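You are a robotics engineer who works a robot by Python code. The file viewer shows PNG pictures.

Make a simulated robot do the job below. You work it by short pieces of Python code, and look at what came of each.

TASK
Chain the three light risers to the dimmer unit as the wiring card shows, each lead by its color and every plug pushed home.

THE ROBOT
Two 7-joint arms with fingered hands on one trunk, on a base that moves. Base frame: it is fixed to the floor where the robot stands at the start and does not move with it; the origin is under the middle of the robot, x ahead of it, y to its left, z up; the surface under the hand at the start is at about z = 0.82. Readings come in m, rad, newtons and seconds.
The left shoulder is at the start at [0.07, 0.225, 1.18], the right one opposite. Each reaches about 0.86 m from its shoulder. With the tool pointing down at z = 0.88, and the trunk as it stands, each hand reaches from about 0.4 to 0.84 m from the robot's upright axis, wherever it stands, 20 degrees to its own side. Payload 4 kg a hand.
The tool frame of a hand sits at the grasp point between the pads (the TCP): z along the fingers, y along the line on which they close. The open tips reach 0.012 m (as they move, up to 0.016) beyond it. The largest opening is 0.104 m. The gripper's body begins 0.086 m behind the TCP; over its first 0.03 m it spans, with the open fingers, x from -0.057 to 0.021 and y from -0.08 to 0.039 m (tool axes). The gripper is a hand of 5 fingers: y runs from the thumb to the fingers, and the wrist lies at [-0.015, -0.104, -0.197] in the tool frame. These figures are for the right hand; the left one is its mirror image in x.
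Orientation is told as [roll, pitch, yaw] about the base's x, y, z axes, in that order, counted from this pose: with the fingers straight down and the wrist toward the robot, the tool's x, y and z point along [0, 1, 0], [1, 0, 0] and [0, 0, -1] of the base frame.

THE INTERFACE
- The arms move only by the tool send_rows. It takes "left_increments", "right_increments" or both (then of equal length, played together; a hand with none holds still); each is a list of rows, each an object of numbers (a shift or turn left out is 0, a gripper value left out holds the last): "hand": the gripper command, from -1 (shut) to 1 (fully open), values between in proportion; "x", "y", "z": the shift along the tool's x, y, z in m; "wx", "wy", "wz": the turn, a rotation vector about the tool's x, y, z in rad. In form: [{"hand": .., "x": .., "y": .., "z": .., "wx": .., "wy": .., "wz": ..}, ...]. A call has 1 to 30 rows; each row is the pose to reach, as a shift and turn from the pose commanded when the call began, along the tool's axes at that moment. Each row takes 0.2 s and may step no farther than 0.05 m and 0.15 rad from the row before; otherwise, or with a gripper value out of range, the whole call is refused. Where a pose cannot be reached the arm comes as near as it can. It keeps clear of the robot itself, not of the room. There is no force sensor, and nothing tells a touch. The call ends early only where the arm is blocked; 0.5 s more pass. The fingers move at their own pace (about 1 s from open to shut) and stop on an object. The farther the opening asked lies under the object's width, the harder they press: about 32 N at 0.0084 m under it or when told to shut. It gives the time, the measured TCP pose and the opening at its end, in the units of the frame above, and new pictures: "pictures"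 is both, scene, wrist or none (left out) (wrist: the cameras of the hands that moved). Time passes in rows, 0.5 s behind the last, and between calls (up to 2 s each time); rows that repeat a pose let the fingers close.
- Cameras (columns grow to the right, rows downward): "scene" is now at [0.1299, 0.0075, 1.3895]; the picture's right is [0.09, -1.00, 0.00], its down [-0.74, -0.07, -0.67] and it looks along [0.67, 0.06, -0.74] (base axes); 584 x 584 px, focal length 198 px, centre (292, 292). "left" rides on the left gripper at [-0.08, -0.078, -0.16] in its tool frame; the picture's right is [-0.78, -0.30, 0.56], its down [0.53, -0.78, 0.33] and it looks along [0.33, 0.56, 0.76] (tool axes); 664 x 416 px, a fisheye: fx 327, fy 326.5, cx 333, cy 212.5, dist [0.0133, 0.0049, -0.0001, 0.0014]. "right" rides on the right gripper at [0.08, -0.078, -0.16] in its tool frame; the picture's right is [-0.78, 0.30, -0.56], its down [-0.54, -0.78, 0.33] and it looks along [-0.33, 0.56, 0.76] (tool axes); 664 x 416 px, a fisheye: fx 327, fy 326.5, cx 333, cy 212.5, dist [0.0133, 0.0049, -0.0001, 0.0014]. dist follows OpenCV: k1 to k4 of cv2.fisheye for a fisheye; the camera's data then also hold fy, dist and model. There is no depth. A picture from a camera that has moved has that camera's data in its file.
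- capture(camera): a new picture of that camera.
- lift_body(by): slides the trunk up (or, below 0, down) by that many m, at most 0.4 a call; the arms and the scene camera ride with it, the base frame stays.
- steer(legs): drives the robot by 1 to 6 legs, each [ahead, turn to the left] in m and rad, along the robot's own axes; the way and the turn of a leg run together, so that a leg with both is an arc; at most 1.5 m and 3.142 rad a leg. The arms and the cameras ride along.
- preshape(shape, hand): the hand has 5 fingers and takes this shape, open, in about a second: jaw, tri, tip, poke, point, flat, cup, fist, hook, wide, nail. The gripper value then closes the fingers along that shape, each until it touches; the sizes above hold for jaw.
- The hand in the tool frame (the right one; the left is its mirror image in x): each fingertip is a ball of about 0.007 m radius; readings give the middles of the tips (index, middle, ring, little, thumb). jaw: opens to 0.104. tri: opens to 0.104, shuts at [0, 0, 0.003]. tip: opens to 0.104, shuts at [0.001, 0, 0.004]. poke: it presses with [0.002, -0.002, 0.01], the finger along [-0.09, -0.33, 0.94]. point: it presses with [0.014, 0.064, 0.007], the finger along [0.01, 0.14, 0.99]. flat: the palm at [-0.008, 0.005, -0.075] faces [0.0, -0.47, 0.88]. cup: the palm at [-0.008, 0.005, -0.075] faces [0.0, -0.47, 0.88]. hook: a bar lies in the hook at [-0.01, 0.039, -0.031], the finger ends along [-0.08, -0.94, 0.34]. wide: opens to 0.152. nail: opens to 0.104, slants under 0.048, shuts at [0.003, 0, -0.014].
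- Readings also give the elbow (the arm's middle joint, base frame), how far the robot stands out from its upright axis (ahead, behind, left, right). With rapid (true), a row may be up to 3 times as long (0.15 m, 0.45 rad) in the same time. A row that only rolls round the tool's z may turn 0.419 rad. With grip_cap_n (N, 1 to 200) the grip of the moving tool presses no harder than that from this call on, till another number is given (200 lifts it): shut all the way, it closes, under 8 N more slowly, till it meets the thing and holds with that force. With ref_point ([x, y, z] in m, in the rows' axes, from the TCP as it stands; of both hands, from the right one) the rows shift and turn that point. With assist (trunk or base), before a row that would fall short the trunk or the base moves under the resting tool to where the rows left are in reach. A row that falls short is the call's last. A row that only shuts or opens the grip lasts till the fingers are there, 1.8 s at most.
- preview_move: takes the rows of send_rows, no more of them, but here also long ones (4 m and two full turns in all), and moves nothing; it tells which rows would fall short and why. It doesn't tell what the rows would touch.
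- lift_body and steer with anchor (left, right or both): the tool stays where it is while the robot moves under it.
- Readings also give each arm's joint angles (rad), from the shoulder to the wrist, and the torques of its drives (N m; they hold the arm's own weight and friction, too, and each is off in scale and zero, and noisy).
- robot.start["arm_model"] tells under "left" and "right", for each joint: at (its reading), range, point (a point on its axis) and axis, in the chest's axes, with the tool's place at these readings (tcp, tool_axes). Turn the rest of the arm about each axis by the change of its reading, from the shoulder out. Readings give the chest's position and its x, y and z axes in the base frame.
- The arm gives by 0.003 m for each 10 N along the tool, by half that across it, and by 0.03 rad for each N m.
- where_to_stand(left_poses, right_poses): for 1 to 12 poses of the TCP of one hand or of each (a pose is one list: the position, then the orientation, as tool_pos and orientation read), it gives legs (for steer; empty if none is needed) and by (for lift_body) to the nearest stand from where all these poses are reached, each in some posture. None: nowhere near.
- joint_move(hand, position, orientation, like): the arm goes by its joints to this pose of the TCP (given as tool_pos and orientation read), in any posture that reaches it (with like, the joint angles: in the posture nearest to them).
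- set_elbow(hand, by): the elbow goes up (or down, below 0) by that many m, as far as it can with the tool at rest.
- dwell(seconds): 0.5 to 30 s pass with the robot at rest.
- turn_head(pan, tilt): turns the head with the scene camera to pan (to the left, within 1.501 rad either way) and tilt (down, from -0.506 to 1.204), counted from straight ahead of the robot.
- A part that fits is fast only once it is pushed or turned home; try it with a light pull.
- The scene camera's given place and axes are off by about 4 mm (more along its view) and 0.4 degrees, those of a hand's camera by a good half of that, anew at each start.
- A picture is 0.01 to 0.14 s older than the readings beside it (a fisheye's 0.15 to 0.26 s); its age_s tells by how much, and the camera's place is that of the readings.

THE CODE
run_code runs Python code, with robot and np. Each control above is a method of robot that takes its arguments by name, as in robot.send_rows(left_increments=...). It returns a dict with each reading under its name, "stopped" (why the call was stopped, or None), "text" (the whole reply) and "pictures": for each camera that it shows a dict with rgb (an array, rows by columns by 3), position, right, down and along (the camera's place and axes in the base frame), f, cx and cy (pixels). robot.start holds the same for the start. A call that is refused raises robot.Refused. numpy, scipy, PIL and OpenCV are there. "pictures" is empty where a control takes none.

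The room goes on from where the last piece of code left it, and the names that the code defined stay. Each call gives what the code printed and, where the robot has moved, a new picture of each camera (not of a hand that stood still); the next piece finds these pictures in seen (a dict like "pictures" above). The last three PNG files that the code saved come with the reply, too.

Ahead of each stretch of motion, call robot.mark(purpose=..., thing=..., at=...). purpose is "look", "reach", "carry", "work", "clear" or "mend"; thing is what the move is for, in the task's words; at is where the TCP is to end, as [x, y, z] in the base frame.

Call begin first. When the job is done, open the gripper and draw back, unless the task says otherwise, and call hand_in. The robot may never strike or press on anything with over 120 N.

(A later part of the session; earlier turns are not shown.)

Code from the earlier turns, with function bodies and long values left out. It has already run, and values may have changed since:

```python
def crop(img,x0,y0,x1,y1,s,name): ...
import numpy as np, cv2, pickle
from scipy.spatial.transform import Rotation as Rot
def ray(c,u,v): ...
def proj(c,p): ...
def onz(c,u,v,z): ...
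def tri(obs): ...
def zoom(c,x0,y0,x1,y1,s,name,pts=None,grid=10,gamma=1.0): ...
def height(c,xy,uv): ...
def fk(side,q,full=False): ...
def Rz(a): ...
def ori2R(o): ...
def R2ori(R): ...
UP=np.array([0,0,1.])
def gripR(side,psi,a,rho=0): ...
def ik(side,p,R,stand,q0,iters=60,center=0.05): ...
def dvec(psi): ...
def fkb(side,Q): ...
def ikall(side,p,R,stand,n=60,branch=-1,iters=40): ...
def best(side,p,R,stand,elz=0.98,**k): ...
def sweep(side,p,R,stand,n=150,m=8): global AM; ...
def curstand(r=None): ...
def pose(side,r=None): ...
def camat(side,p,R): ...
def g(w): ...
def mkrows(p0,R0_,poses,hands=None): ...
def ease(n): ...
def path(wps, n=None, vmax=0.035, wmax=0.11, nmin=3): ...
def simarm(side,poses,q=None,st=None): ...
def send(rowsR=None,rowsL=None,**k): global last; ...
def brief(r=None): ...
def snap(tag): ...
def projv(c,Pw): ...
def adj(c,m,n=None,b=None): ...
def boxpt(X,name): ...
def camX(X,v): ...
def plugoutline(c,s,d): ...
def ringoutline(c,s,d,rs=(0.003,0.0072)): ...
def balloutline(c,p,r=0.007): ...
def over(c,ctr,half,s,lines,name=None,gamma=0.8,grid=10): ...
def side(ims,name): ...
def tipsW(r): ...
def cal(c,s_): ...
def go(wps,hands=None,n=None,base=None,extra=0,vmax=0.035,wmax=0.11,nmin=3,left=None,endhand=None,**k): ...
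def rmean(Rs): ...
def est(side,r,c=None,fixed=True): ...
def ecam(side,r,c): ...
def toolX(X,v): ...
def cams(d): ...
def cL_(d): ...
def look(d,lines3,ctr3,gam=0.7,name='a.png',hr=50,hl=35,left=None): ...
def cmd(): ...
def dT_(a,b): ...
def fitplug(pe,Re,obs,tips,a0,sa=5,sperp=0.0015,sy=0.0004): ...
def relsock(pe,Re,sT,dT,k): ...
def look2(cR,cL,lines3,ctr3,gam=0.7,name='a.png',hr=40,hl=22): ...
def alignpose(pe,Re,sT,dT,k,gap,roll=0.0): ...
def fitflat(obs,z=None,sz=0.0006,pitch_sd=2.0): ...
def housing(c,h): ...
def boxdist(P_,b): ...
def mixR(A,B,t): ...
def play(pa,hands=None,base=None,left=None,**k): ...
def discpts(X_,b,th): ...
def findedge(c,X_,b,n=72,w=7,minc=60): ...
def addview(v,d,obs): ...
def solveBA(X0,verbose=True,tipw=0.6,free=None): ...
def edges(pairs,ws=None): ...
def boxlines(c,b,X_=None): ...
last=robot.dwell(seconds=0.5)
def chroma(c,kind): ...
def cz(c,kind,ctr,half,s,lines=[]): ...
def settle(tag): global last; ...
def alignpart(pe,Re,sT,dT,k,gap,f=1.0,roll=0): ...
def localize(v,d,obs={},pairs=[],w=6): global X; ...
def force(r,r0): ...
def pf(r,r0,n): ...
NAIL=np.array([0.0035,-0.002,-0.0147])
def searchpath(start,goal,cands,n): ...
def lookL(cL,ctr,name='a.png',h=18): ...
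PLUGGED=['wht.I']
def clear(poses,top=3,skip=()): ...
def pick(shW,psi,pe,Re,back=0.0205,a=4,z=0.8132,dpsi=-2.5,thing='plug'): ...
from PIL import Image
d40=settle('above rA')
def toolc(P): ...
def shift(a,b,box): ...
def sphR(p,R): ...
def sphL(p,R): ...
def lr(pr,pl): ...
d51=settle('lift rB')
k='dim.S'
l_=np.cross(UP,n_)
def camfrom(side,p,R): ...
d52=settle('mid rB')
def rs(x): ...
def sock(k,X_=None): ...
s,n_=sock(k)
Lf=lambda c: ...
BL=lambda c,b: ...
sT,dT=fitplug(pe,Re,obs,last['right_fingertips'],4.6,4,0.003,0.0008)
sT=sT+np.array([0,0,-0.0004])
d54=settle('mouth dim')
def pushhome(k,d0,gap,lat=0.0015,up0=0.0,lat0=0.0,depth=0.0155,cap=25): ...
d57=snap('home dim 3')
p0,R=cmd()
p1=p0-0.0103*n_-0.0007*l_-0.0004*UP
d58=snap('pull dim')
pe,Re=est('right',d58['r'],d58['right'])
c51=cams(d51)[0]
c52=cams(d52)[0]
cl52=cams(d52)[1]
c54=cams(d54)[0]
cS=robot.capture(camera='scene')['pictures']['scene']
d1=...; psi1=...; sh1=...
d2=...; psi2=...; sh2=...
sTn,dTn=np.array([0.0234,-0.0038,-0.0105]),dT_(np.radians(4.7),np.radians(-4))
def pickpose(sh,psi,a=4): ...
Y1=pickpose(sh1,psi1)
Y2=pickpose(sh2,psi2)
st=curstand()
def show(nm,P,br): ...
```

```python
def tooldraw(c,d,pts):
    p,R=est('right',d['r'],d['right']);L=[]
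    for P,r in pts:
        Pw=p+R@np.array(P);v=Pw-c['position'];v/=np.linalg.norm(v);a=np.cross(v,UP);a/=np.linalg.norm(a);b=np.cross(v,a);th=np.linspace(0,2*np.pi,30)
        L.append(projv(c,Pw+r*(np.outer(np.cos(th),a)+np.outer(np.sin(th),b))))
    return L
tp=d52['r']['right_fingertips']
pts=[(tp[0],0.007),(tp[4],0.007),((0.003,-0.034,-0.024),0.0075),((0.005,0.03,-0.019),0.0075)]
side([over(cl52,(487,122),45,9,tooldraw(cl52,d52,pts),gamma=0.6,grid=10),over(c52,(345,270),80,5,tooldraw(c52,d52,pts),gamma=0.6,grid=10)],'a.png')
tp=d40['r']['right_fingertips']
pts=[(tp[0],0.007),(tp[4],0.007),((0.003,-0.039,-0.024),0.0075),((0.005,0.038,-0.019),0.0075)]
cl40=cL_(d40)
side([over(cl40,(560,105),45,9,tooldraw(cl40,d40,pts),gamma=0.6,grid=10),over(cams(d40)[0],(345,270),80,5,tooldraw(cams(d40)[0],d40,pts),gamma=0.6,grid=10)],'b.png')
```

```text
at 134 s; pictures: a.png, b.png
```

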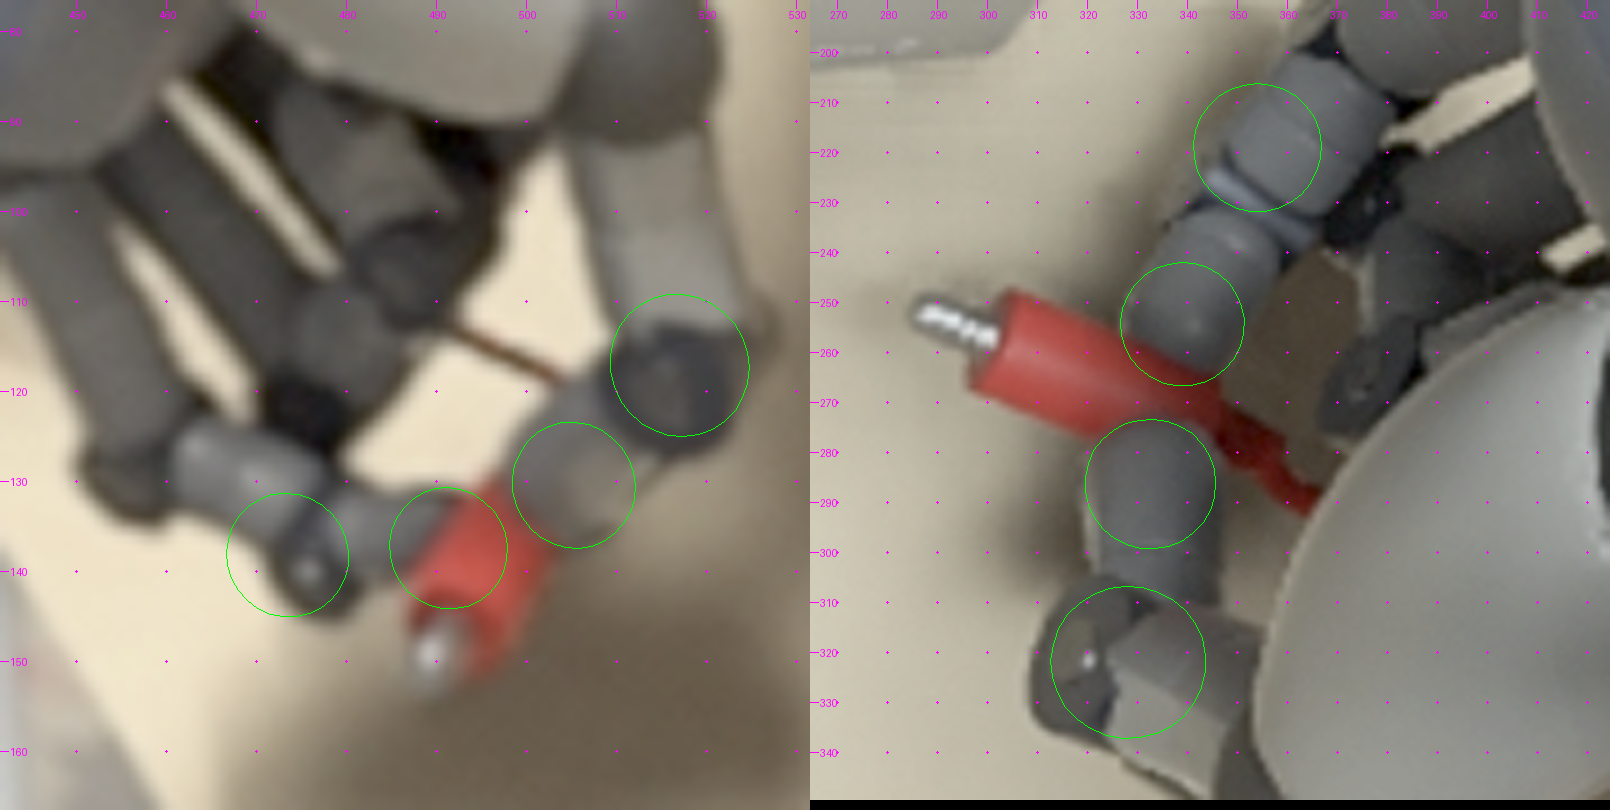

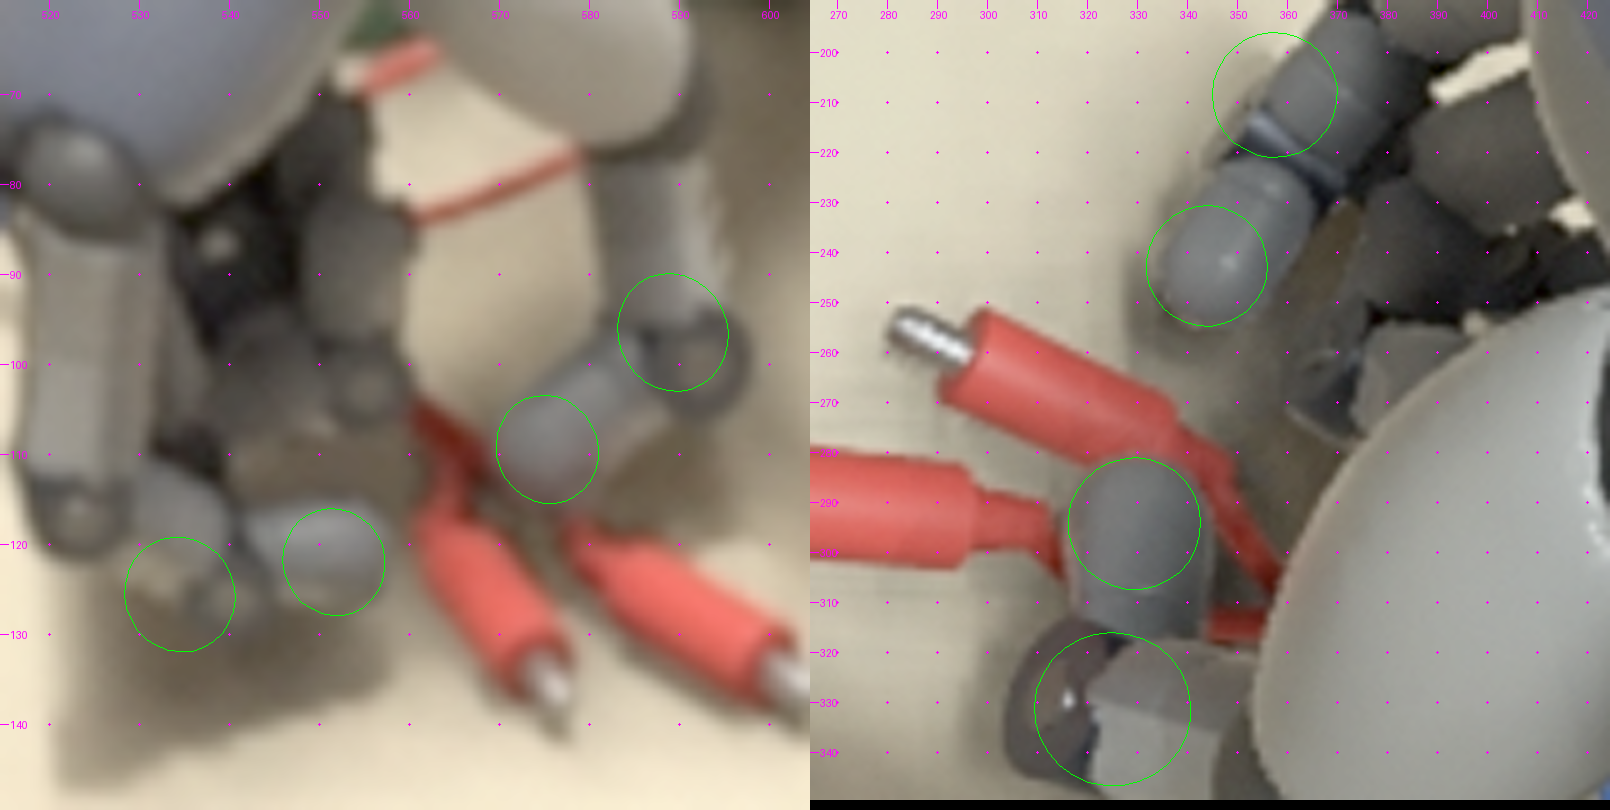

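```python
PLUGGED.append('dim.S') if 'dim.S' not in PLUGGED else None
def fkw(q):
    p,R,pts,axs=fk('right',q,True);A=Rz(st[2]);c=np.array([st[0],st[1],st[3]]);return A@p+c,A@R,pts@A.T+c
pLn,RLn=pose('left')
def jline(qa,qb,n=21,verbose=True):
    P=[fkw(qa+(qb-qa)*t) for t in np.linspace(0,1,n)];a,b=P[0][0],P[-1][0]
    dev=max(np.linalg.norm(p-a-(b-a)*np.clip((p-a)@(b-a)/((b-a)@(b-a)),0,1)) for p,_,_ in P)
    if verbose:
        for p,R,pts in P[::2]: print(np.round(p,3),'z-axis',np.round(R[:,2],2),'wrist',np.round(pts[5],2),clear([(p,R)],1),lr((p,R),(pLn,RLn)))
    return dev,min(p[2] for p,_,_ in P),clear([(p,R) for p,R,_ in P],2),min(lr((p,R),(pLn,RLn)) for p,R,_ in P)
p0,R0c=cmd();s,n_=sock('dim.S');l_=np.cross(UP,n_)
up1=(p0-0.026*R0c[:,2]-0.005*n_,R0c)
A=(up1[0]-0.05*n_+0.03*UP,R0c)
qa=simarm('right',path([(p0,R0c),up1,A],n=8))[-1][0];print(np.round(qa,2))
Bp=(Y2[0]+0.06*UP,Y2[1])
qb=ik('right',*Bp,st,np.array([0.94,0.65,-1.77,1.58,-1.55,1.38,1.06]),iters=40,center=0.0)[0];print(np.round(qb,2))
print(jline(qa,qb))
```

```text
[ 0.44  0.37 -0.85  1.84  0.46 -2.    2.75]
[ 1.03  0.73 -1.73  1.76 -1.5   1.46  1.15]
[0.714 0.033 0.901] z-axis [ 0.06  0.43 -0.9 ] wrist [0.69 0.04 1.12] [('dim.S', (0.0563, 'itip'))] (np.float64(0.124), 'cam', 'fing')
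[0.781 0.081 0.921] z-axis [ 0.22  0.58 -0.78] wrist [0.69 0.05 1.12] [('dim', (0.0256, 'idx'))] (np.float64(0.065), 'thb2', 'fing')
[0.825 0.131 0.963] z-axis [ 0.27  0.71 -0.65] wrist [0.69 0.05 1.12] [('dim', (0.0388, 'lit'))] (np.float64(0.017), 'idx', 'fing')
[0.834 0.18  1.011] z-axis [ 0.23  0.8  -0.55] wrist [0.69 0.05 1.11] [('dim', (0.0834, 'lit'))] (np.float64(0.001), 'lit', 'fing')
[0.807 0.222 1.047] z-axis [ 0.13  0.84 -0.53] wrist [0.69 0.04 1.11] [('dim', (0.1334, 'lit'))] (np.float64(0.001), 'lit', 'fing')
[0.752 0.245 1.057] z-axis [ 0.02  0.81 -0.58] wrist [0.69 0.03 1.1 ] [('dim', (0.1622, 'ring'))] (np.float64(0.011), 'lit', 'palm')
[0.687 0.241 1.036] z-axis [-0.07  0.73 -0.68] wrist [0.69 0.02 1.09] [('dim', (0.1633, 'ring'))] (np.float64(0.012), 'idx', 'cam')
[0.631 0.203 0.989] z-axis [-0.11  0.6  -0.8 ] wrist [0.7  0.01 1.09] [('dim', (0.1586, 'ring'))] (np.float64(0.04), 'lit', 'cam')
[0.598 0.131 0.934] z-axis [-0.1   0.41 -0.9 ] wrist [ 0.7  -0.    1.08] [('table', (0.1264, 'thb2'))] (np.float64(0.116), 'palm', 'cam')
[0.594 0.032 0.89 ] z-axis [-0.06  0.19 -0.98] wrist [ 0.71 -0.02  1.07] [('table', (0.0926, 'idx'))] (np.float64(0.16), 'wrist', 'fing')
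[ 0.618 -0.079  0.873] z-axis [ 0.01 -0.07 -1.  ] wrist [ 0.72 -0.04  1.07] [('table', (0.0715, 'rng'))] (np.float64(0.168), 'wrist', 'fing')
(np.float64(0.26607563051042765), np.float64(0.8732000000000002), [('dim', (0.0256, 'idx')), ('dim.S', (0.0391, 'itip'))], (np.float64(0.001), 'lit', 'fing'))
at 134 s; pictures: none, as the robot has not moved
```

```python
from scipy.interpolate import PchipInterpolator
yaw0=np.degrees(np.arctan2(R0c[1,0],R0c[0,0]));print(yaw0,np.round(up1[0],3))
T0=Rot.from_matrix(Rz(-np.radians(yaw0))@R0c@gripR('right',0,0).T).as_rotvec();T1=Rot.from_matrix(Rz(-np.radians(psi2-2.5))@Y2[1]@gripR('right',0,0).T).as_rotvec()
print(T0,T1)
yaw1=psi2-2.5+360
def turnpath(pm,rho,ta,n=36,ym=155):
    ys=[yaw0,yaw0+25,ym,yaw1-35,yaw1]
    P=[up1[0],up1[0]+np.array([-0.035,-0.03,0.022]),np.array(pm),Y2[0]+np.array([0.01,0,0.06]),Y2[0]+0.014*UP]
    T=[T0,0.85*T0,np.array([np.radians(rho),-np.radians(ta),0]),T1,T1]
    u=np.linspace(0,1,n+1)[1:];v=np.ones(n);v[0]=0.45;v[1]=0.8;v[-3:]=(0.85,0.6,0.3);y=yaw0+(yaw1-yaw0)*np.cumsum(v)/v.sum()
    pp=PchipInterpolator(ys,P)(y);tt=PchipInterpolator(ys,T)(y)
    return [(p,Rz(np.radians(a))@Rot.from_rotvec(t).as_matrix()@gripR('right',0,0)) for p,t,a in zip(pp,tt,y)]
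qup=simarm('right',path([(p0,R0c),up1],n=3))[-1][0];print(np.round(qup,2))
for pm in [(0.69,-0.06,0.91),(0.72,-0.08,0.91)]:
  for rho in (-20,-15,-10,-5,0,5,10):
    pa=turnpath(pm,rho,4);sim=simarm('right',pa,q=qup);Q=np.array([x[0] for x in sim]);i=np.abs(Q[:,5]).argmin()
    print(pm,rho,'end',np.round(Q[-1],2),'min|q6| at',i,np.round(Q[i],2),'maxstep',np.round(np.abs(np.diff(Q,axis=0)).max(),2),'err',round(max(x[1] for x in sim),4),'marg',round(min(x[2] for x in sim),2))
```

```text
-2.6497370049033475 [0.763 0.041 0.871]
[ 0.4459 -0.0481  0.0109] [-0.     -0.0698 -0.    ]
[ 0.5   0.31 -0.83  1.6   0.43 -1.87  2.64]
(0.69, -0.06, 0.91) -20 end [ 0.96  0.67 -1.76  1.63 -1.54  1.4   1.08] min|q6| at 19 [ 0.54  1.26 -1.4   2.   -0.75  0.04  1.69] maxstep 0.2 err 0.0 marg 0.11
(0.69, -0.06, 0.91) -15 end [ 1.28  0.55 -2.24  1.63 -1.25  1.1   1.02] min|q6| at 19 [ 0.99  1.24 -1.87  2.03 -0.07 -0.06  1.12] maxstep 0.26 err 0.0 marg 0.06
(0.69, -0.06, 0.91) -10 end [ 1.29  0.55 -2.25  1.63 -1.24  1.09  1.02] min|q6| at 20 [ 1.45  1.12 -2.36  2.    0.59  0.    0.54] maxstep 0.36 err 0.0432 marg 0.0
(0.69, -0.06, 0.91) -5 end [ 1.09  0.64 -1.94  1.63  1.7  -1.29 -2.07] min|q6| at 20 [ 1.39  1.13 -2.23  2.02  1.16 -0.16 -0.02] maxstep 0.71 err 0.0 marg 0.11
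(0.69, -0.06, 0.91) 0 end [ 1.05  0.66 -1.88  1.63  1.67 -1.32 -2.07] min|q6| at 20 [ 1.13  1.16 -1.87  2.03  1.19 -0.41 -0.1 ] maxstep 0.35 err 0.0 marg 0.11
(0.69, -0.06, 0.91) 5 end [ 0.99  0.67 -1.79  1.63  1.62 -1.38 -2.06] min|q6| at 21 [ 1.01  1.14 -1.69  2.01  1.35 -0.58 -0.37] maxstep 0.28 err 0.0 marg 0.11
(0.69, -0.06, 0.91) 10 end [ 0.95  0.68 -1.74  1.63  1.59 -1.41 -2.06] min|q6| at 21 [ 0.93  1.1  -1.56  2.01  1.27 -0.72 -0.3 ] maxstep 0.24 err 0.0 marg 0.11
(0.72, -0.08, 0.91) -20 end [ 0.93  0.68 -1.7   1.63 -1.57  1.43  1.08] min|q6| at 18 [ 0.51  1.27 -1.34  1.97 -0.67 -0.04  1.69] maxstep 0.21 err 0.0 marg 0.11
(0.72, -0.08, 0.91) -15 end [ 1.27  0.56 -2.21  1.63 -1.26  1.11  1.03] min|q6| at 19 [ 1.12  1.24 -1.98  1.93  0.04  0.05  1.06] maxstep 0.27 err 0.0 marg 0.11
(0.72, -0.08, 0.91) -10 end [ 1.29  0.55 -2.25  1.63 -1.23  1.08  1.02] min|q6| at 19 [ 1.37  1.18 -2.23  1.95  0.68 -0.02  0.51] maxstep 0.41 err 0.03 marg 0.0
(0.72, -0.08, 0.91) -5 end [ 1.07  0.65 -1.91  1.63  1.69 -1.3  -2.07] min|q6| at 20 [ 1.39  1.15 -2.19  1.92  1.81 -0.2  -0.67] maxstep 0.69 err 0.0 marg 0.11
(0.72, -0.08, 0.91) 0 end [ 1.01  0.66 -1.83  1.63  1.64 -1.35 -2.06] min|q6| at 19 [ 1.05  1.19 -1.74  1.97  1.19 -0.42 -0.03] maxstep 0.36 err 0.0 marg 0.11
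(0.72, -0.08, 0.91) 5 end [ 0.95  0.67 -1.75  1.63  1.6  -1.4  -2.06] min|q6| at 20 [ 0.96  1.15 -1.58  1.94  1.35 -0.6  -0.3 ] maxstep 0.27 err 0.0 marg 0.11
(0.72, -0.08, 0.91) 10 end [ 0.92  0.68 -1.69  1.63  1.57 -1.44 -2.06] min|q6| at 20 [ 0.89  1.11 -1.47  1.94  1.28 -0.75 -0.23] maxstep 0.23 err 0.0 marg 0.11
at 134 s; pictures: none, as the robot has not moved
```

```python
redline=np.linspace([0.757,0.048,0.86],[0.85,-0.16,0.85],25)
def cabclear(pa,line):
    b=9
    for p,R in pa:
        A_,r_,nm=sphR(p,R);A_=np.vstack([A_,p+R@np.array([0.003,0.02,-0.014]),p+R@np.array([0.003,-0.02,-0.014]),p+R@np.array([0.003,-0.04,-0.024]),p+R@np.array([0.005,0.05,-0.03])]);r_=np.r_[r_,[0.007]*4]
        b=min(b,(np.linalg.norm(A_[:,None]-line[None],axis=2)-r_[:,None]).min())
    return round(b,3)
for pm in [(0.70,-0.07,0.91)]:
  for rho in (-34,-30,-26,-23,-20,-17,-14):
    pa=turnpath(pm,rho,4,n=38);sim=simarm('right',pa,q=qup);Q=np.array([x[0] for x in sim]);i=np.abs(Q[:,5]).argmin()
    print(rho,'end',np.round(Q[-1],2),'at',i,np.round(Q[i],2),'maxstep',np.round(np.abs(np.diff(Q,axis=0)).max(),2),'marg',round(min(x[2] for x in sim),2),clear(pa[1:],2),min(lr(x,(pLn,RLn)) for x in pa),cabclear(pa,redline),
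      'rowmax',round(max(Rot.from_matrix(pa[j][1].T@pa[j+1][1]).magnitude() for j in range(len(pa)-1)),3))
```

```text
-34 end [ 1.88 -0.09 -2.57  1.94 -2.86 -0.59  3.  ] at 19 [ 0.63  1.26 -1.67  1.92 -1.89 -0.45  2.85] maxstep 0.47 marg 0.0 [('table', (0.0255, 'rng')), ('dim.S', (0.0305, 'ttip'))] (np.float64(0.092), 'thb', 'fing') 0.017 rowmax 0.159
-30 end [ 1.88 -0.09 -2.57  1.94 -2.86 -0.59  3.  ] at 19 [ 0.57  1.27 -1.56  1.96 -1.8  -0.33  2.77] maxstep 0.51 marg 0.0 [('table', (0.0255, 'rng')), ('dim.S', (0.0305, 'ttip'))] (np.float64(0.092), 'thb', 'fing') 0.017 rowmax 0.155
-26 end [ 1.88 -0.09 -2.57  1.94 -2.86 -0.59  3.  ] at 19 [ 0.44  1.27 -1.36  1.99 -1.63 -0.19  2.59] maxstep 0.67 marg 0.0 [('table', (0.0255, 'rng')), ('dim.S', (0.0305, 'ttip'))] (np.float64(0.091), 'thb', 'fing') 0.017 rowmax 0.151
-23 end [ 0.7   0.67 -1.39  1.63 -1.73  1.61  1.07] at 19 [ 0.38  1.26 -1.27  2.01 -1.17 -0.11  2.14] maxstep 0.55 marg 0.11 [('table', (0.0255, 'rng')), ('dim.S', (0.0305, 'ttip'))] (np.float64(0.091), 'thb', 'fing') 0.017 rowmax 0.148
-20 end [ 0.92  0.68 -1.69  1.63 -1.57  1.44  1.08] at 20 [ 0.47  1.27 -1.3   1.97 -0.77  0.07  1.72] maxstep 0.2 marg 0.11 [('table', (0.0255, 'rng')), ('dim.S', (0.0305, 'ttip'))] (np.float64(0.091), 'thb', 'fing') 0.017 rowmax 0.146
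-17 end [ 1.18  0.61 -2.08  1.63 -1.36  1.2   1.06] at 20 [ 0.84  1.27 -1.71  1.99 -0.31 -0.    1.34] maxstep 0.19 marg 0.11 [('table', (0.0255, 'rng')), ('dim.S', (0.0305, 'ttip'))] (np.float64(0.091), 'thb', 'fing') 0.017 rowmax 0.144
-14 end [ 1.29  0.55 -2.25  1.63 -1.24  1.09  1.02] at 20 [ 1.06  1.25 -1.92  2.01  0.07 -0.05  1.01] maxstep 0.27 marg 0.02 [('table', (0.0255, 'rng')), ('dim.S', (0.0305, 'ttip'))] (np.float64(0.091), 'thb', 'fing') 0.017 rowmax 0.143
at 134 s; pictures: none, as the robot has not moved
```

```python
Rb=gripR('right',0,4)
WO=alignpose(Y1[0],Rb,sTn,dTn,'wht.O',0.02,0);WO2=alignpose(Y1[0],Rb,sTn,dTn,'wht.O',-0.016,0)
GI=alignpose(Y1[0],Rb,sTn,dTn,'grn.I',0.02,12);GI2=alignpose(Y1[0],Rb,sTn,dTn,'grn.I',-0.016,12)
for rho in (-26,-23,-21,-19,-17,-15,-12,-8):
    pa=turnpath((0.70,-0.07,0.91),rho,4,n=38)
    seq=[up1]+pa[1:14:2]+pa[15:26]+pa[27::2]+[(np.array([0.8,-0.2,0.95]),mixR(Y2[1],WO[1],0.6)),WO,WO2]
    r=robot.preview_move(right_increments=mkrows(p0,R0c,seq));print(rho,len(seq),r['text'][:330].split('right fingertips')[0].replace('\n',' | '))
print([kk for kk in r.keys()])
```

```text
-26 28 right hand would fall short: row 18, 19, 20, 21, 22, 23, 24, 25, 26 (row 18: joint 6, 7 at its end (1 is at the shoulder); short by 0.004 m and 2.775 rad; another posture of the arm reaches the last pose; with assist the robot looks for a place from which the rows are in reach) | 
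-23 28 right hand would fall short: row 18, 19, 20, 21, 22, 23, 24, 25, 26 (row 18: joint 6, 7 at its end (1 is at the shoulder); short by 0.004 m and 2.775 rad; another posture of the arm reaches the last pose; with assist the robot looks for a place from which the rows are in reach) | 
-21 28 right hand would fall short: row 18, 19, 20, 21, 22, 23, 24, 25, 26 (row 18: joint 6, 7 at its end (1 is at the shoulder); short by 0.004 m and 2.758 rad; another posture of the arm reaches the last pose; with assist the robot looks for a place from which the rows are in reach) | 
-19 28 right hand would fall short: row 18, 19, 20, 21, 22, 23, 24, 25, 26 (row 18: joint 6, 7 at its end (1 is at the shoulder); short by 0.004 m and 2.758 rad; another posture of the arm reaches the last pose; with assist the robot looks for a place from which the rows are in reach) | 
-17 28 right hand would fall short: row 18, 19, 20, 21, 22, 23, 24, 25, 26 (row 18: joint 6, 7 at its end (1 is at the shoulder); short by 0.004 m and 2.758 rad; another posture of the arm reaches the last pose; with assist the robot looks for a place from which the rows are in reach) | 
-15 28 right hand would fall short: row 18, 19, 20, 21, 22, 23, 24, 25, 26 (row 18: joint 6, 7 at its end (1 is at the shoulder); short by 0.004 m and 2.758 rad; another posture of the arm reaches the last pose; with assist the robot looks for a place from which the rows are in reach) | 
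-12 28 right hand would fall short: row 18, 19, 20, 21, 22, 23, 24, 25, 26 (row 18: joint 6, 7 at its end (1 is at the shoulder); short by 0.004 m and 2.758 rad; another posture of the arm reaches the last pose; with assist the robot looks for a place from which the rows are in reach) | 
-8 28 right hand would fall short: row 18, 19, 20, 21, 22, 23, 24, 25, 26, 27 (row 18: joint 6, 7 at its end (1 is at the shoulder); short by 0.005 m and 2.723 rad; another posture of the arm reaches the last pose; with assist the robot looks for a place from which the rows are in reach) | 
['stopped', 'text', 'right hand would fall short', 'right fingertips at the last pose, as now bent (base frame)', 'pictures']
at 134 s; pictures: scene
```

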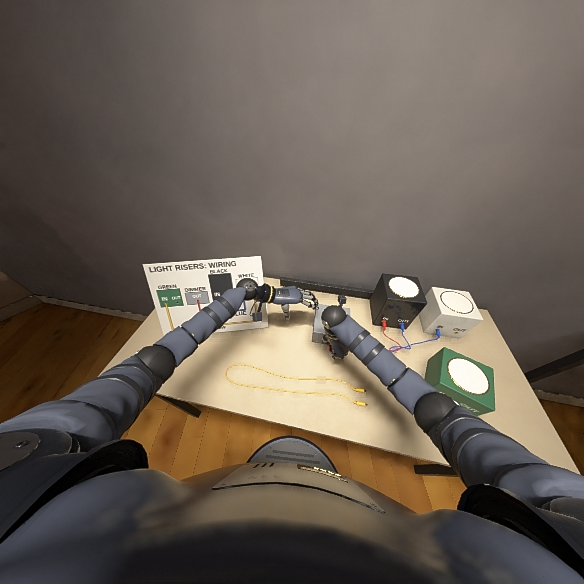

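```python
def mkrows(p0,R0_,poses,hands=None):
    rows=[];wp=np.zeros(3)
    for i,(p,R) in enumerate(poses):
        d=R0_.T@(np.array(p)-p0);w=Rot.from_matrix(R0_.T@R).as_rotvec();a=np.linalg.norm(w)
        if a>1e-6: w=min([w*(a+2*np.pi*j)/a for j in (-1,0,1)],key=lambda x:np.linalg.norm(x-wp))
        wp=w
        row=dict(x=float(d[0]),y=float(d[1]),z=float(d[2]),wx=float(w[0]),wy=float(w[1]),wz=float(w[2]))
        if hands is not None and hands[i] is not None: row['hand']=float(hands[i])
        rows.append(row)
    return rows
# a test pose: y2 posture with joint 7 turned on, reachable only with the wrist over
qf=np.array([0.96,0.67,-1.76,1.63,-1.54,1.4,1.08])
tests=[fkw(qf+np.array([0,0,0,0,0,0,dq]))[:2] for dq in (-0.5,-1.0,-1.5)]
for rho in (-30,-26,-23,-21,-19,-17,-15,-12,-8,0):
    pa=turnpath((0.70,-0.07,0.91),rho,4,n=38)
    seq=[up1]+pa[1:14:2]+pa[15:26]+pa[27::2]+tests
    rows=mkrows(p0,R0c,seq)
    try:
        r=robot.preview_move(right_increments=rows);t=r['text'][:330].split('right fingertips')[0].replace('\n',' | ')
    except robot.Refused as e: t='refused '+str(e)
    sim=simarm('right',pa+path([pa[-1]]+tests,n=12),q=qup)
    print(rho,len(seq),t,'| sim',np.round(sim[len(pa)-1][0][4:],1),round(max(x[1] for x in sim),3))
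print([round(np.linalg.norm([r_['wx'],r_['wy'],r_['wz']]),2) for r_ in rows])
```

```text
-30 28 every row is in reach |  | sim [-2.9 -0.6  3. ] 0.398
-26 28 every row is in reach |  | sim [-2.9 -0.6  3. ] 0.397
-23 28 every row is in reach |  | sim [-1.7  1.6  1.1] 0.0
-21 28 every row is in reach |  | sim [-1.7  1.5  1.1] 0.0
-19 28 every row is in reach |  | sim [-1.5  1.3  1.1] 0.0
-17 28 every row is in reach |  | sim [-1.4  1.2  1.1] 0.0
-15 28 every row is in reach |  | sim [-1.3  1.1  1. ] 0.0
-12 28 every row is in reach |  | sim [-1.2  1.1  1. ] 0.01
-8 28 every row is in reach |  | sim [-1.3  1.1  1. ] 0.061
0 28 right hand would fall short: row 27, 28 (row 27: joint 7 at its end (1 is at the shoulder); short by 0.003 m and 0.209 rad; another posture of the arm reaches the last pose; with assist the robot looks for a place from which the rows are in reach) |  | sim [ 1.7 -1.3 -2.1] 0.167
[np.float64(0.0), np.float64(0.17), np.float64(0.45), np.float64(0.72), np.float64(0.99), np.float64(1.26), np.float64(1.54), np.float64(1.81), np.float64(2.07), np.float64(2.21), np.float64(2.34), np.float64(2.47), np.float64(2.6), np.float64(2.74), np.float64(2.87), np.float64(3.0), np.float64(3.13), np.float64(3.27), np.float64(3.4), np.float64(3.66), np.float64(3.93), np.float64(4.19), np.float64(4.45), np.float64(4.69), np.float64(4.81), np.float64(5.23), np.float64(5.54), np.float64(5.59)]
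at 134 s; pictures: scene
```

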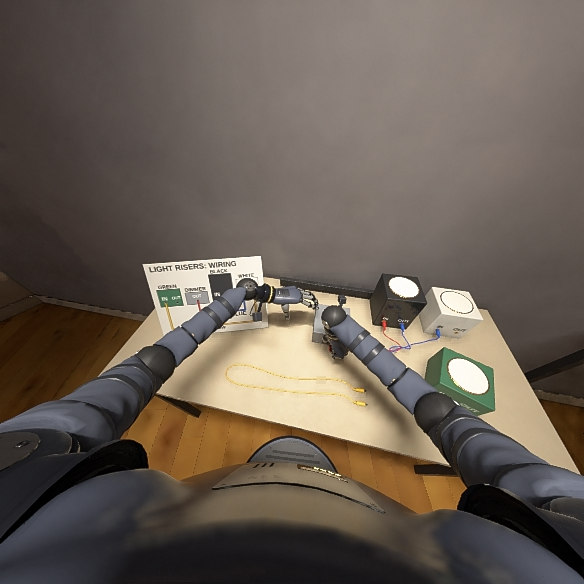

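```python
pa=turnpath((0.70,-0.07,0.91),-19,4,n=38)
pr=p0+0.0015*n_
first=[(pr,R0c),(pr,R0c),(pr+0.45*(up1[0]-pr),R0c),up1]
def stepcheck(base,seq):
    rows=mkrows(*base,seq);W=np.array([[0,0,0]]+[[r_['wx'],r_['wy'],r_['wz']] for r_ in rows]);D=np.array([[0,0,0]]+[[r_['x'],r_['y'],r_['z']] for r_ in rows])
    return round(np.linalg.norm(np.diff(W,axis=0),axis=1).max(),3),round(np.linalg.norm(np.diff(D,axis=0),axis=1).max(),3),round(np.linalg.norm(W,axis=1).max(),2)
c1,c2=stepcheck(up1,pa[:16]),stepcheck(pa[15],pa[16:]);print(c1,c2)
assert c1[0]<0.15 and c2[0]<0.15 and c2[2]<3.1
robot.mark(purpose='clear',thing='red plug in dimmer OUT',at=[float(x) for x in up1[0]])
play(first,hands=[g(0.03)]*4)
robot.mark(purpose='reach',thing='yellow lead, first plug',at=[float(x) for x in Y2[0]])
hands=[None]*16;hands[6]=g(0.018)
play(pa[:16],hands=hands)
print('sim',np.round(simarm('right',pa[:16],q=qup)[-1][0],2))
sim=simarm('right',pa[16:]);print(np.round(sim[-1][0],2),max(x[1] for x in sim))
r=robot.preview_move(right_increments=mkrows(*cmd(),pa[16:]+tests));t=r['text'][:300].split('right fingertips')[0];print(t)
d59=snap('turning')
if 'every row is in reach' in t and sim[-1][0][5]>0:
    play(pa[16:])
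    d60=settle('above y2')
    cR,cL=cams(d60);pe,Re=est('right',d60['r'],d60['right'])
    look2(cR,cL,lambda c:plugoutline(c,sh1,d1)+plugoutline(c,sh2,d2),sh2-0.013*d2,hr=60,hl=30,gam=0.9)
    Image.fromarray(d60['left']['rgb']).resize((1328,832),Image.LANCZOS).save('b.png')
Image.fromarray(d59['right']['rgb']).resize((1328,832),Image.LANCZOS).save('c.png')
```

```text
(np.float64(0.147), np.float64(0.017), np.float64(2.11)) (np.float64(0.145), np.float64(0.011), np.float64(2.83))
rows 4 err mm [-0.  -0.6 -0.1] mrad [-1.3  2.1 -4.4]
t 135.3 stop None p [0.7631, 0.0408, 0.8709] o [0.052, 0.444, -1.599] w 0.03
  q [0.508, 0.318, -0.846, 1.597, 0.447, -1.869, 2.658] tau [12.22, 1.55, 3.58, 5.04, -0.04, -0.34, -0.04] el [0.5758, -0.214, 1.0662] chest [0.2713, 0.0338, 1.3375]
  tips [0.0018, 0.0232, -0.0145] [0.0015, -0.0231, -0.0141]
rows 16 err mm [-2.  -0.   1.4] mrad [-4.9  4.1 -3.8]
t 139.0 stop None p [0.7071, -0.0569, 0.91] o [0.062, -0.205, 0.447] w 0.0189
  q [0.595, 1.122, -1.504, 2.203, -0.222, -0.885, 1.552] tau [7.87, 7.97, 4.2, 4.7, -0.53, 0.04, 0.03] el [0.555, -0.4242, 1.2053] chest [0.2712, 0.0335, 1.3371]
  tips [0.0032, 0.0163, -0.0146] [0.0018, -0.0178, -0.0145]
sim [ 0.65  1.12 -1.57  2.2  -0.24 -0.88  1.59]
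[ 1.07  0.65 -1.92  1.63 -1.45  1.3   1.07] 2.3093200385753387e-14
every row is in reach

rows 22 err mm [-1.6  1.3  0.6] mrad [-6.7  3.1 -2.9]
t 143.9 stop None p [0.6162, -0.0779, 0.8278] o [0.076, -0.004, -3.01] w 0.0189
  q [1.175, 0.609, -2.065, 1.627, -1.36, 1.211, 1.065] tau [12.87, 2.21, 4.23, 2.2, 0.61, 0.24, 0.04] el [0.6859, -0.2758, 1.2225] chest [0.2713, 0.034, 1.3371]
  tips [0.0032, 0.0163, -0.0146] [0.0018, -0.0178, -0.0145]
at 144 s; pictures: scene, right, a.png, b.png, c.png
```

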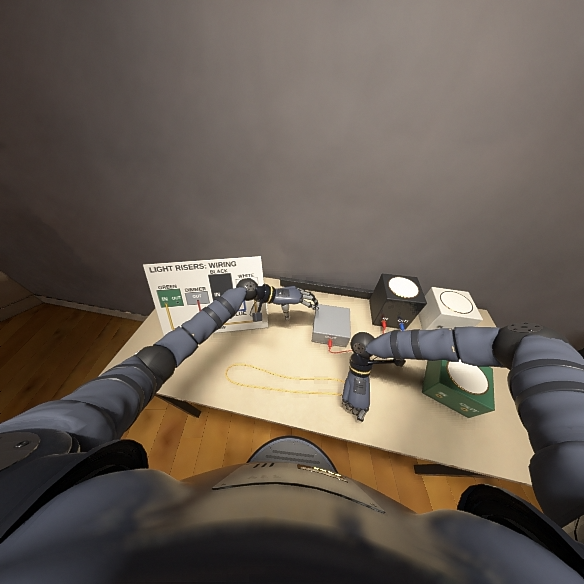

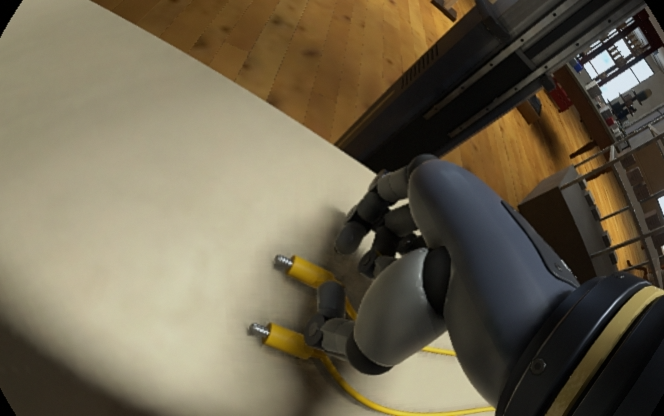

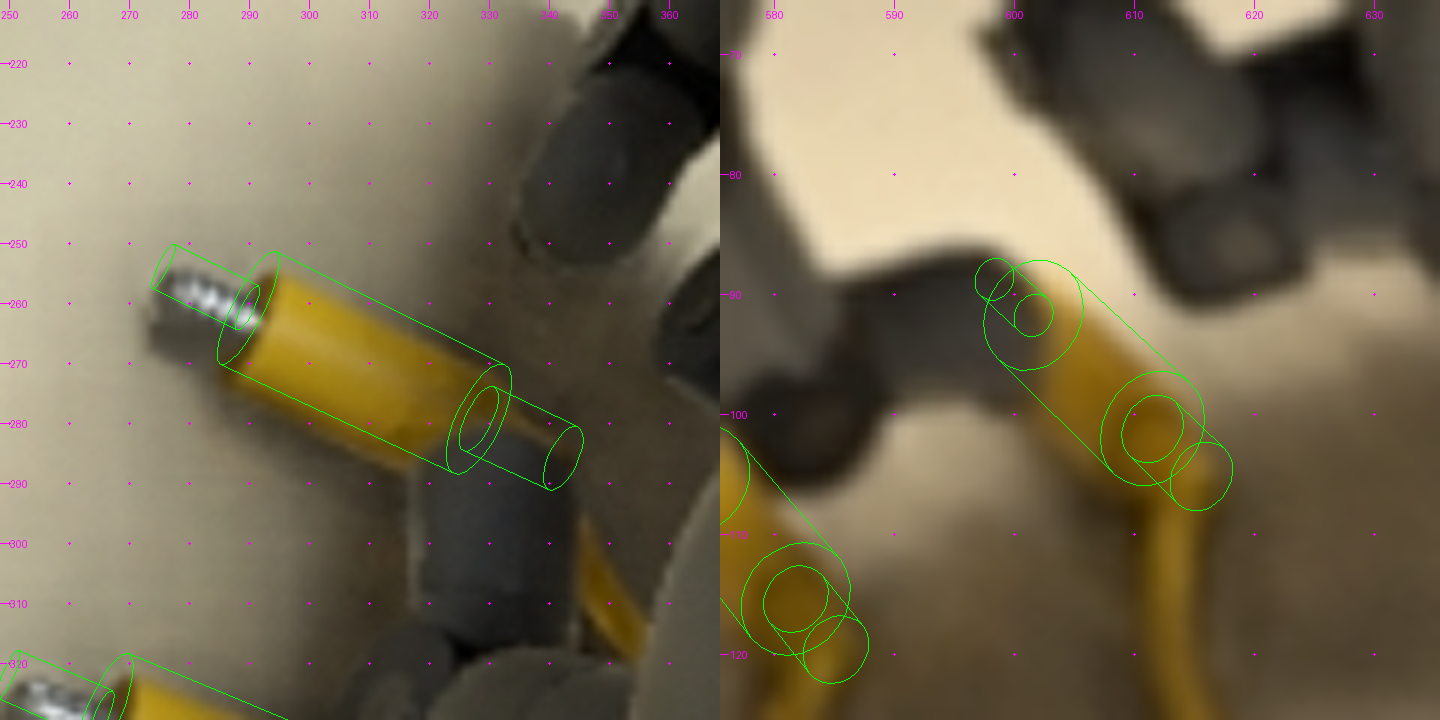

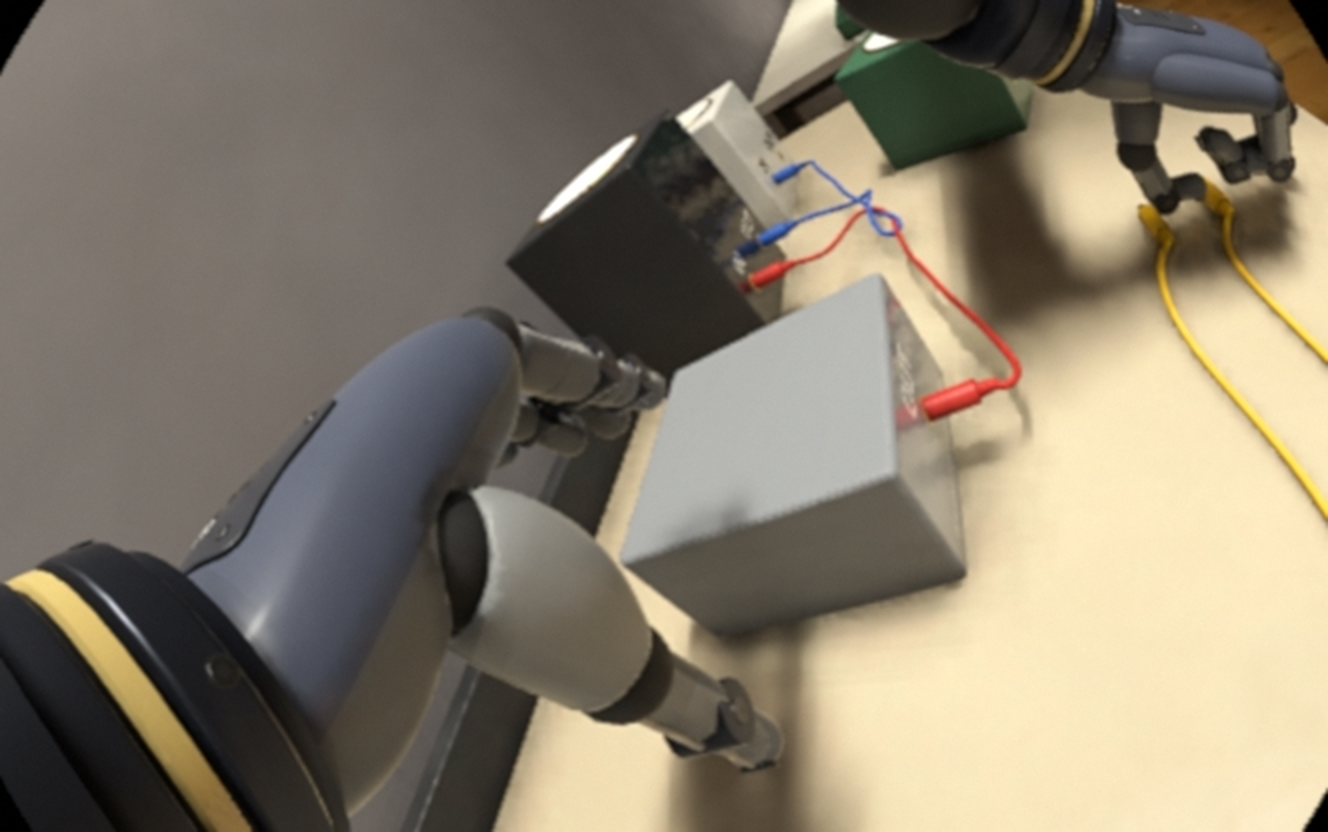

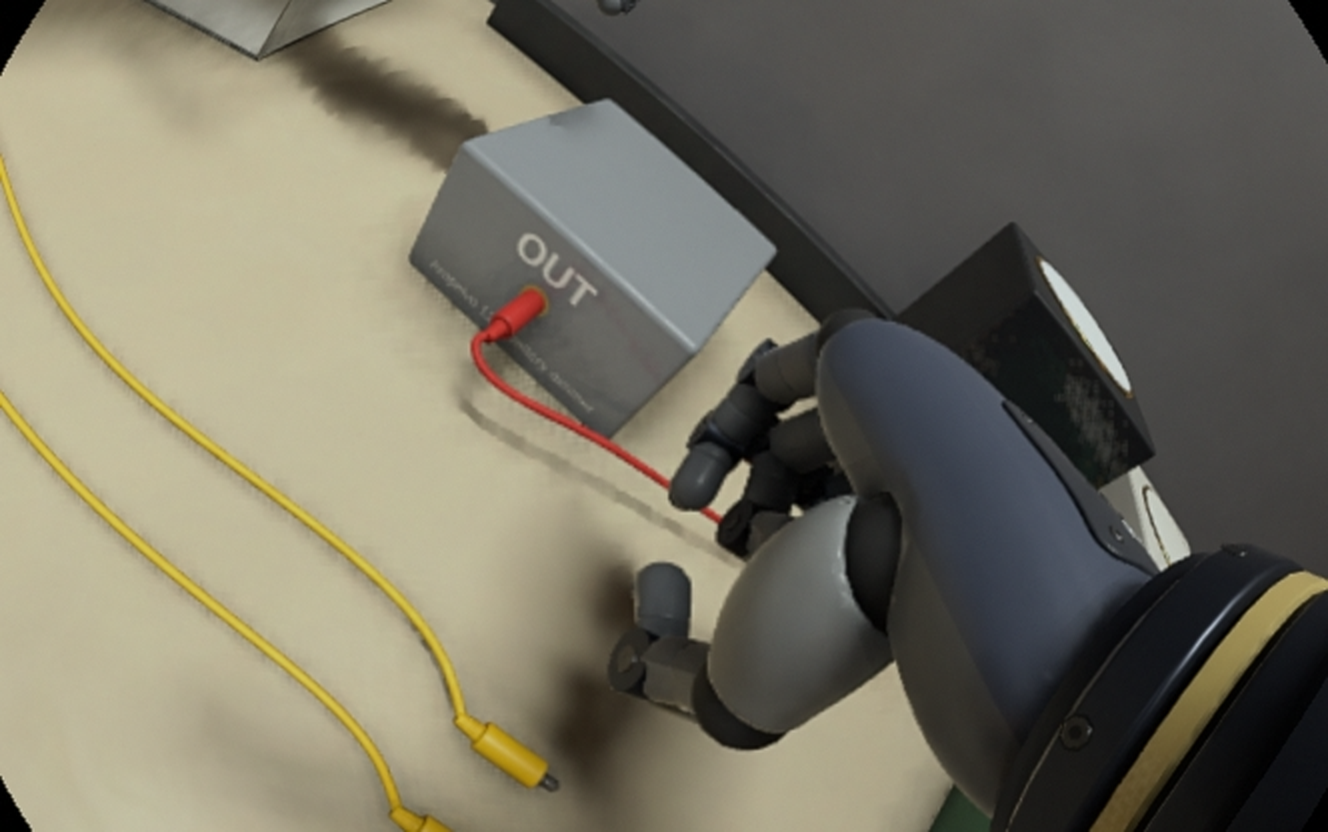

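```python
side([over(cR,(300,305),60,8,[],gamma=0.7,grid=10)],'a.png')
def homecheck(c,ks,h=18,s_=14,gam=0.7):
    return [over(c,projv(c,sock(kk)[0]-0.012*sock(kk)[1])[0],h,s_,plugoutline(c,sock(kk)[0],sock(kk)[1]),gamma=gam) for kk in ks]
side(homecheck(cL,['blk.I','blk.O','wht.I'])+homecheck(cL,['dim.S'],h=28,s_=9),'b.png')
```

```text
at 144 s; pictures: a.png
```

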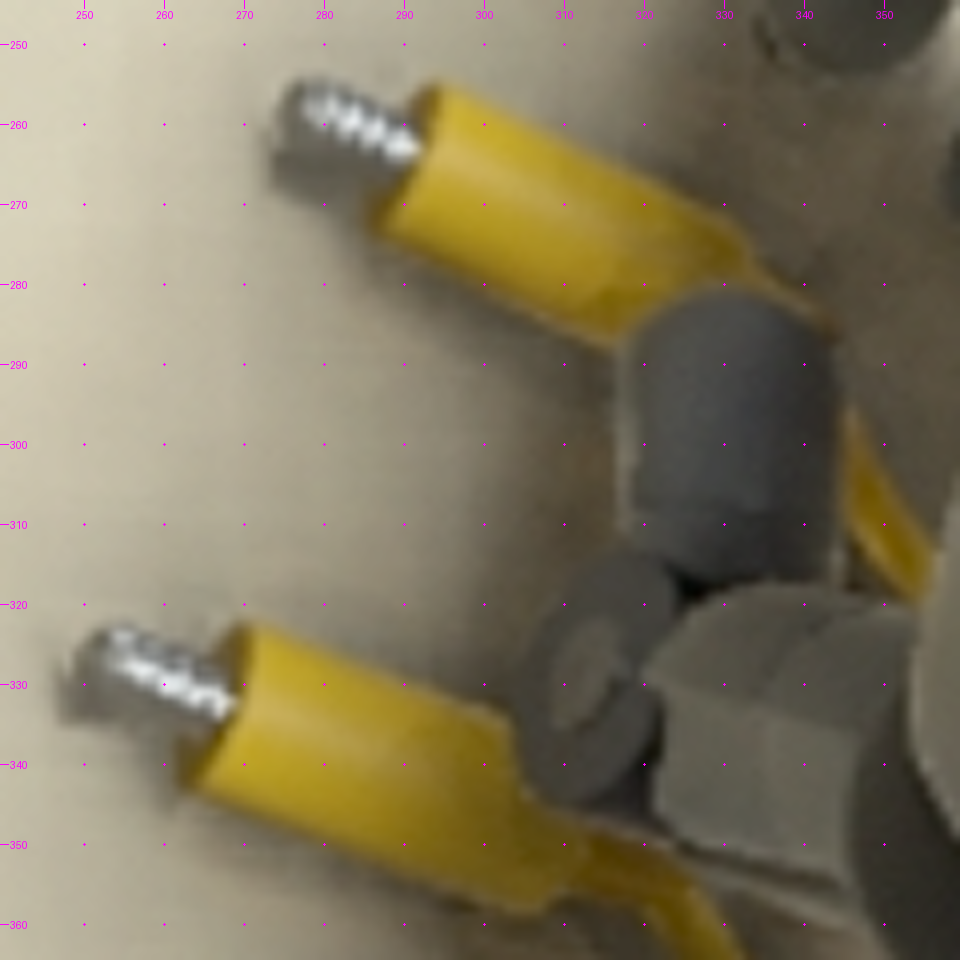

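```python
side(homecheck(cL,['blk.I','blk.O','wht.I'],s_=13)+homecheck(cL,['dim.S'],h=28,s_=8),'b.png')
sh2,psi2,d2=fitflat([(cR,'tip',(274.7,257.2),0.7),(cR,'front',(289.8,264.2),0.5),(cR,'rear',(328.7,282.2),1.0),(cL,'rear',(610.5,102.5),1.5),(c54,'front',(515,179),2.0)],sz=0.0004)
sh1,psi1,d1=fitflat([(cR,'tip',(248.7,326.5),0.7),(cR,'front',(266,332.8),0.5),(cR,'rear',(308,348),1.0),(c51,'front',(73,249.3),2),(c51,'rear',(66.5,199.5),2)],sz=0.0004)
Rg=gripR('right',psi2-2.5,4)
pin=sh2-0.0207*dvec(psi2)
pg=pin-Rg@np.array([0.003,-0.0032,-0.014]);pg[2]=0.8128
print('move',Rg.T@(pg-pe)*1e3)
robot.mark(purpose='reach',thing='yellow lead, first plug',at=[float(x) for x in pg])
pa=path([(pe,Re),(pg*np.array([1,1,0])+UP*(0.55*pe[2]+0.45*0.8132),Rg),(pg,Rg)],n=4)
play(pa+[(pg,Rg)]*5,hands=[None]*5+[-1]*4,base=(pe,Re),grip_cap_n=7.5)
tips=np.array(last['right_fingertips']);wd=np.linalg.norm(tips[0]-tips[4]);print(wd)
k='grn.I';s,n_=sock(k);l_=np.cross(UP,n_)
if 0.0205<wd<0.025:
    robot.mark(purpose='carry',thing='yellow plug to green riser IN',at=[float(x) for x in s-0.022*n_-0.013*UP])
    play([(pg+UP*z,Rg) for z in (0.005,0.011,0.016)],grip_cap_n=18)
d61=settle('lift y2')
cR,cL=cams(d61)
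pe,Re=est('right',d61['r'],d61['right'])
look2(cR,cL,lambda c:plugoutline(c,pe+Re@sTn,Re@dTn),pe+Re@(sTn-0.013*dTn),hr=45,hl=24,gam=0.7)
```

```text
shoulder [ 0.6257 -0.1008  0.8282] yaw,pitch [-79.0839  -0.4798] res [ 1.   0.2 -0.4 -0.1 -0.3 -0.1 -0.  -0.5 -0.3 -0.5 -0.  -0.2]
shoulder [ 0.666  -0.0936  0.8284] yaw,pitch [-77.7224   0.5208] res [ 1.   0.  -1.2 -0.6  0.7 -0.4  1.6 -1.5  0.6 -0.5 -0.1  0.3]
move [-0.0181 -1.8305 15.01  ]
rows 9 err mm [-0.3 -0.7  0.7] mrad [3.3 3.5 0.7]
t 147.1 stop None p [0.6181, -0.0796, 0.8135] o [0.066, -0.003, -2.994] w 0.0084
  q [1.145, 0.592, -2.066, 1.576, -1.365, 1.203, 1.019] tau [13.28, 3.08, 4.09, 2.07, 0.64, 0.3, -0.04] el [0.6846, -0.2673, 1.2127] chest [0.2713, 0.0339, 1.3371]
  tips [0.0043, 0.0098, -0.0136] [0.0031, -0.0118, -0.0166]
0.021840329667841555
rows 3 err mm [-0.1  0.8  0.6] mrad [5.6 1.8 0.7]
t 148.0 stop None p [0.6183, -0.0781, 0.8294] o [0.064, -0.001, -2.994] w 0.0068
  q [1.176, 0.613, -2.059, 1.627, -1.361, 1.22, 1.044] tau [13.0, 2.81, 4.01, 2.25, 0.75, 0.43, -0.01] el [0.6847, -0.276, 1.2207] chest [0.2713, 0.0339, 1.3371]
  tips [0.0031, 0.0101, -0.0128] [0.0037, -0.0107, -0.0163]
at 149 s; pictures: scene, right, b.png, a.png
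```

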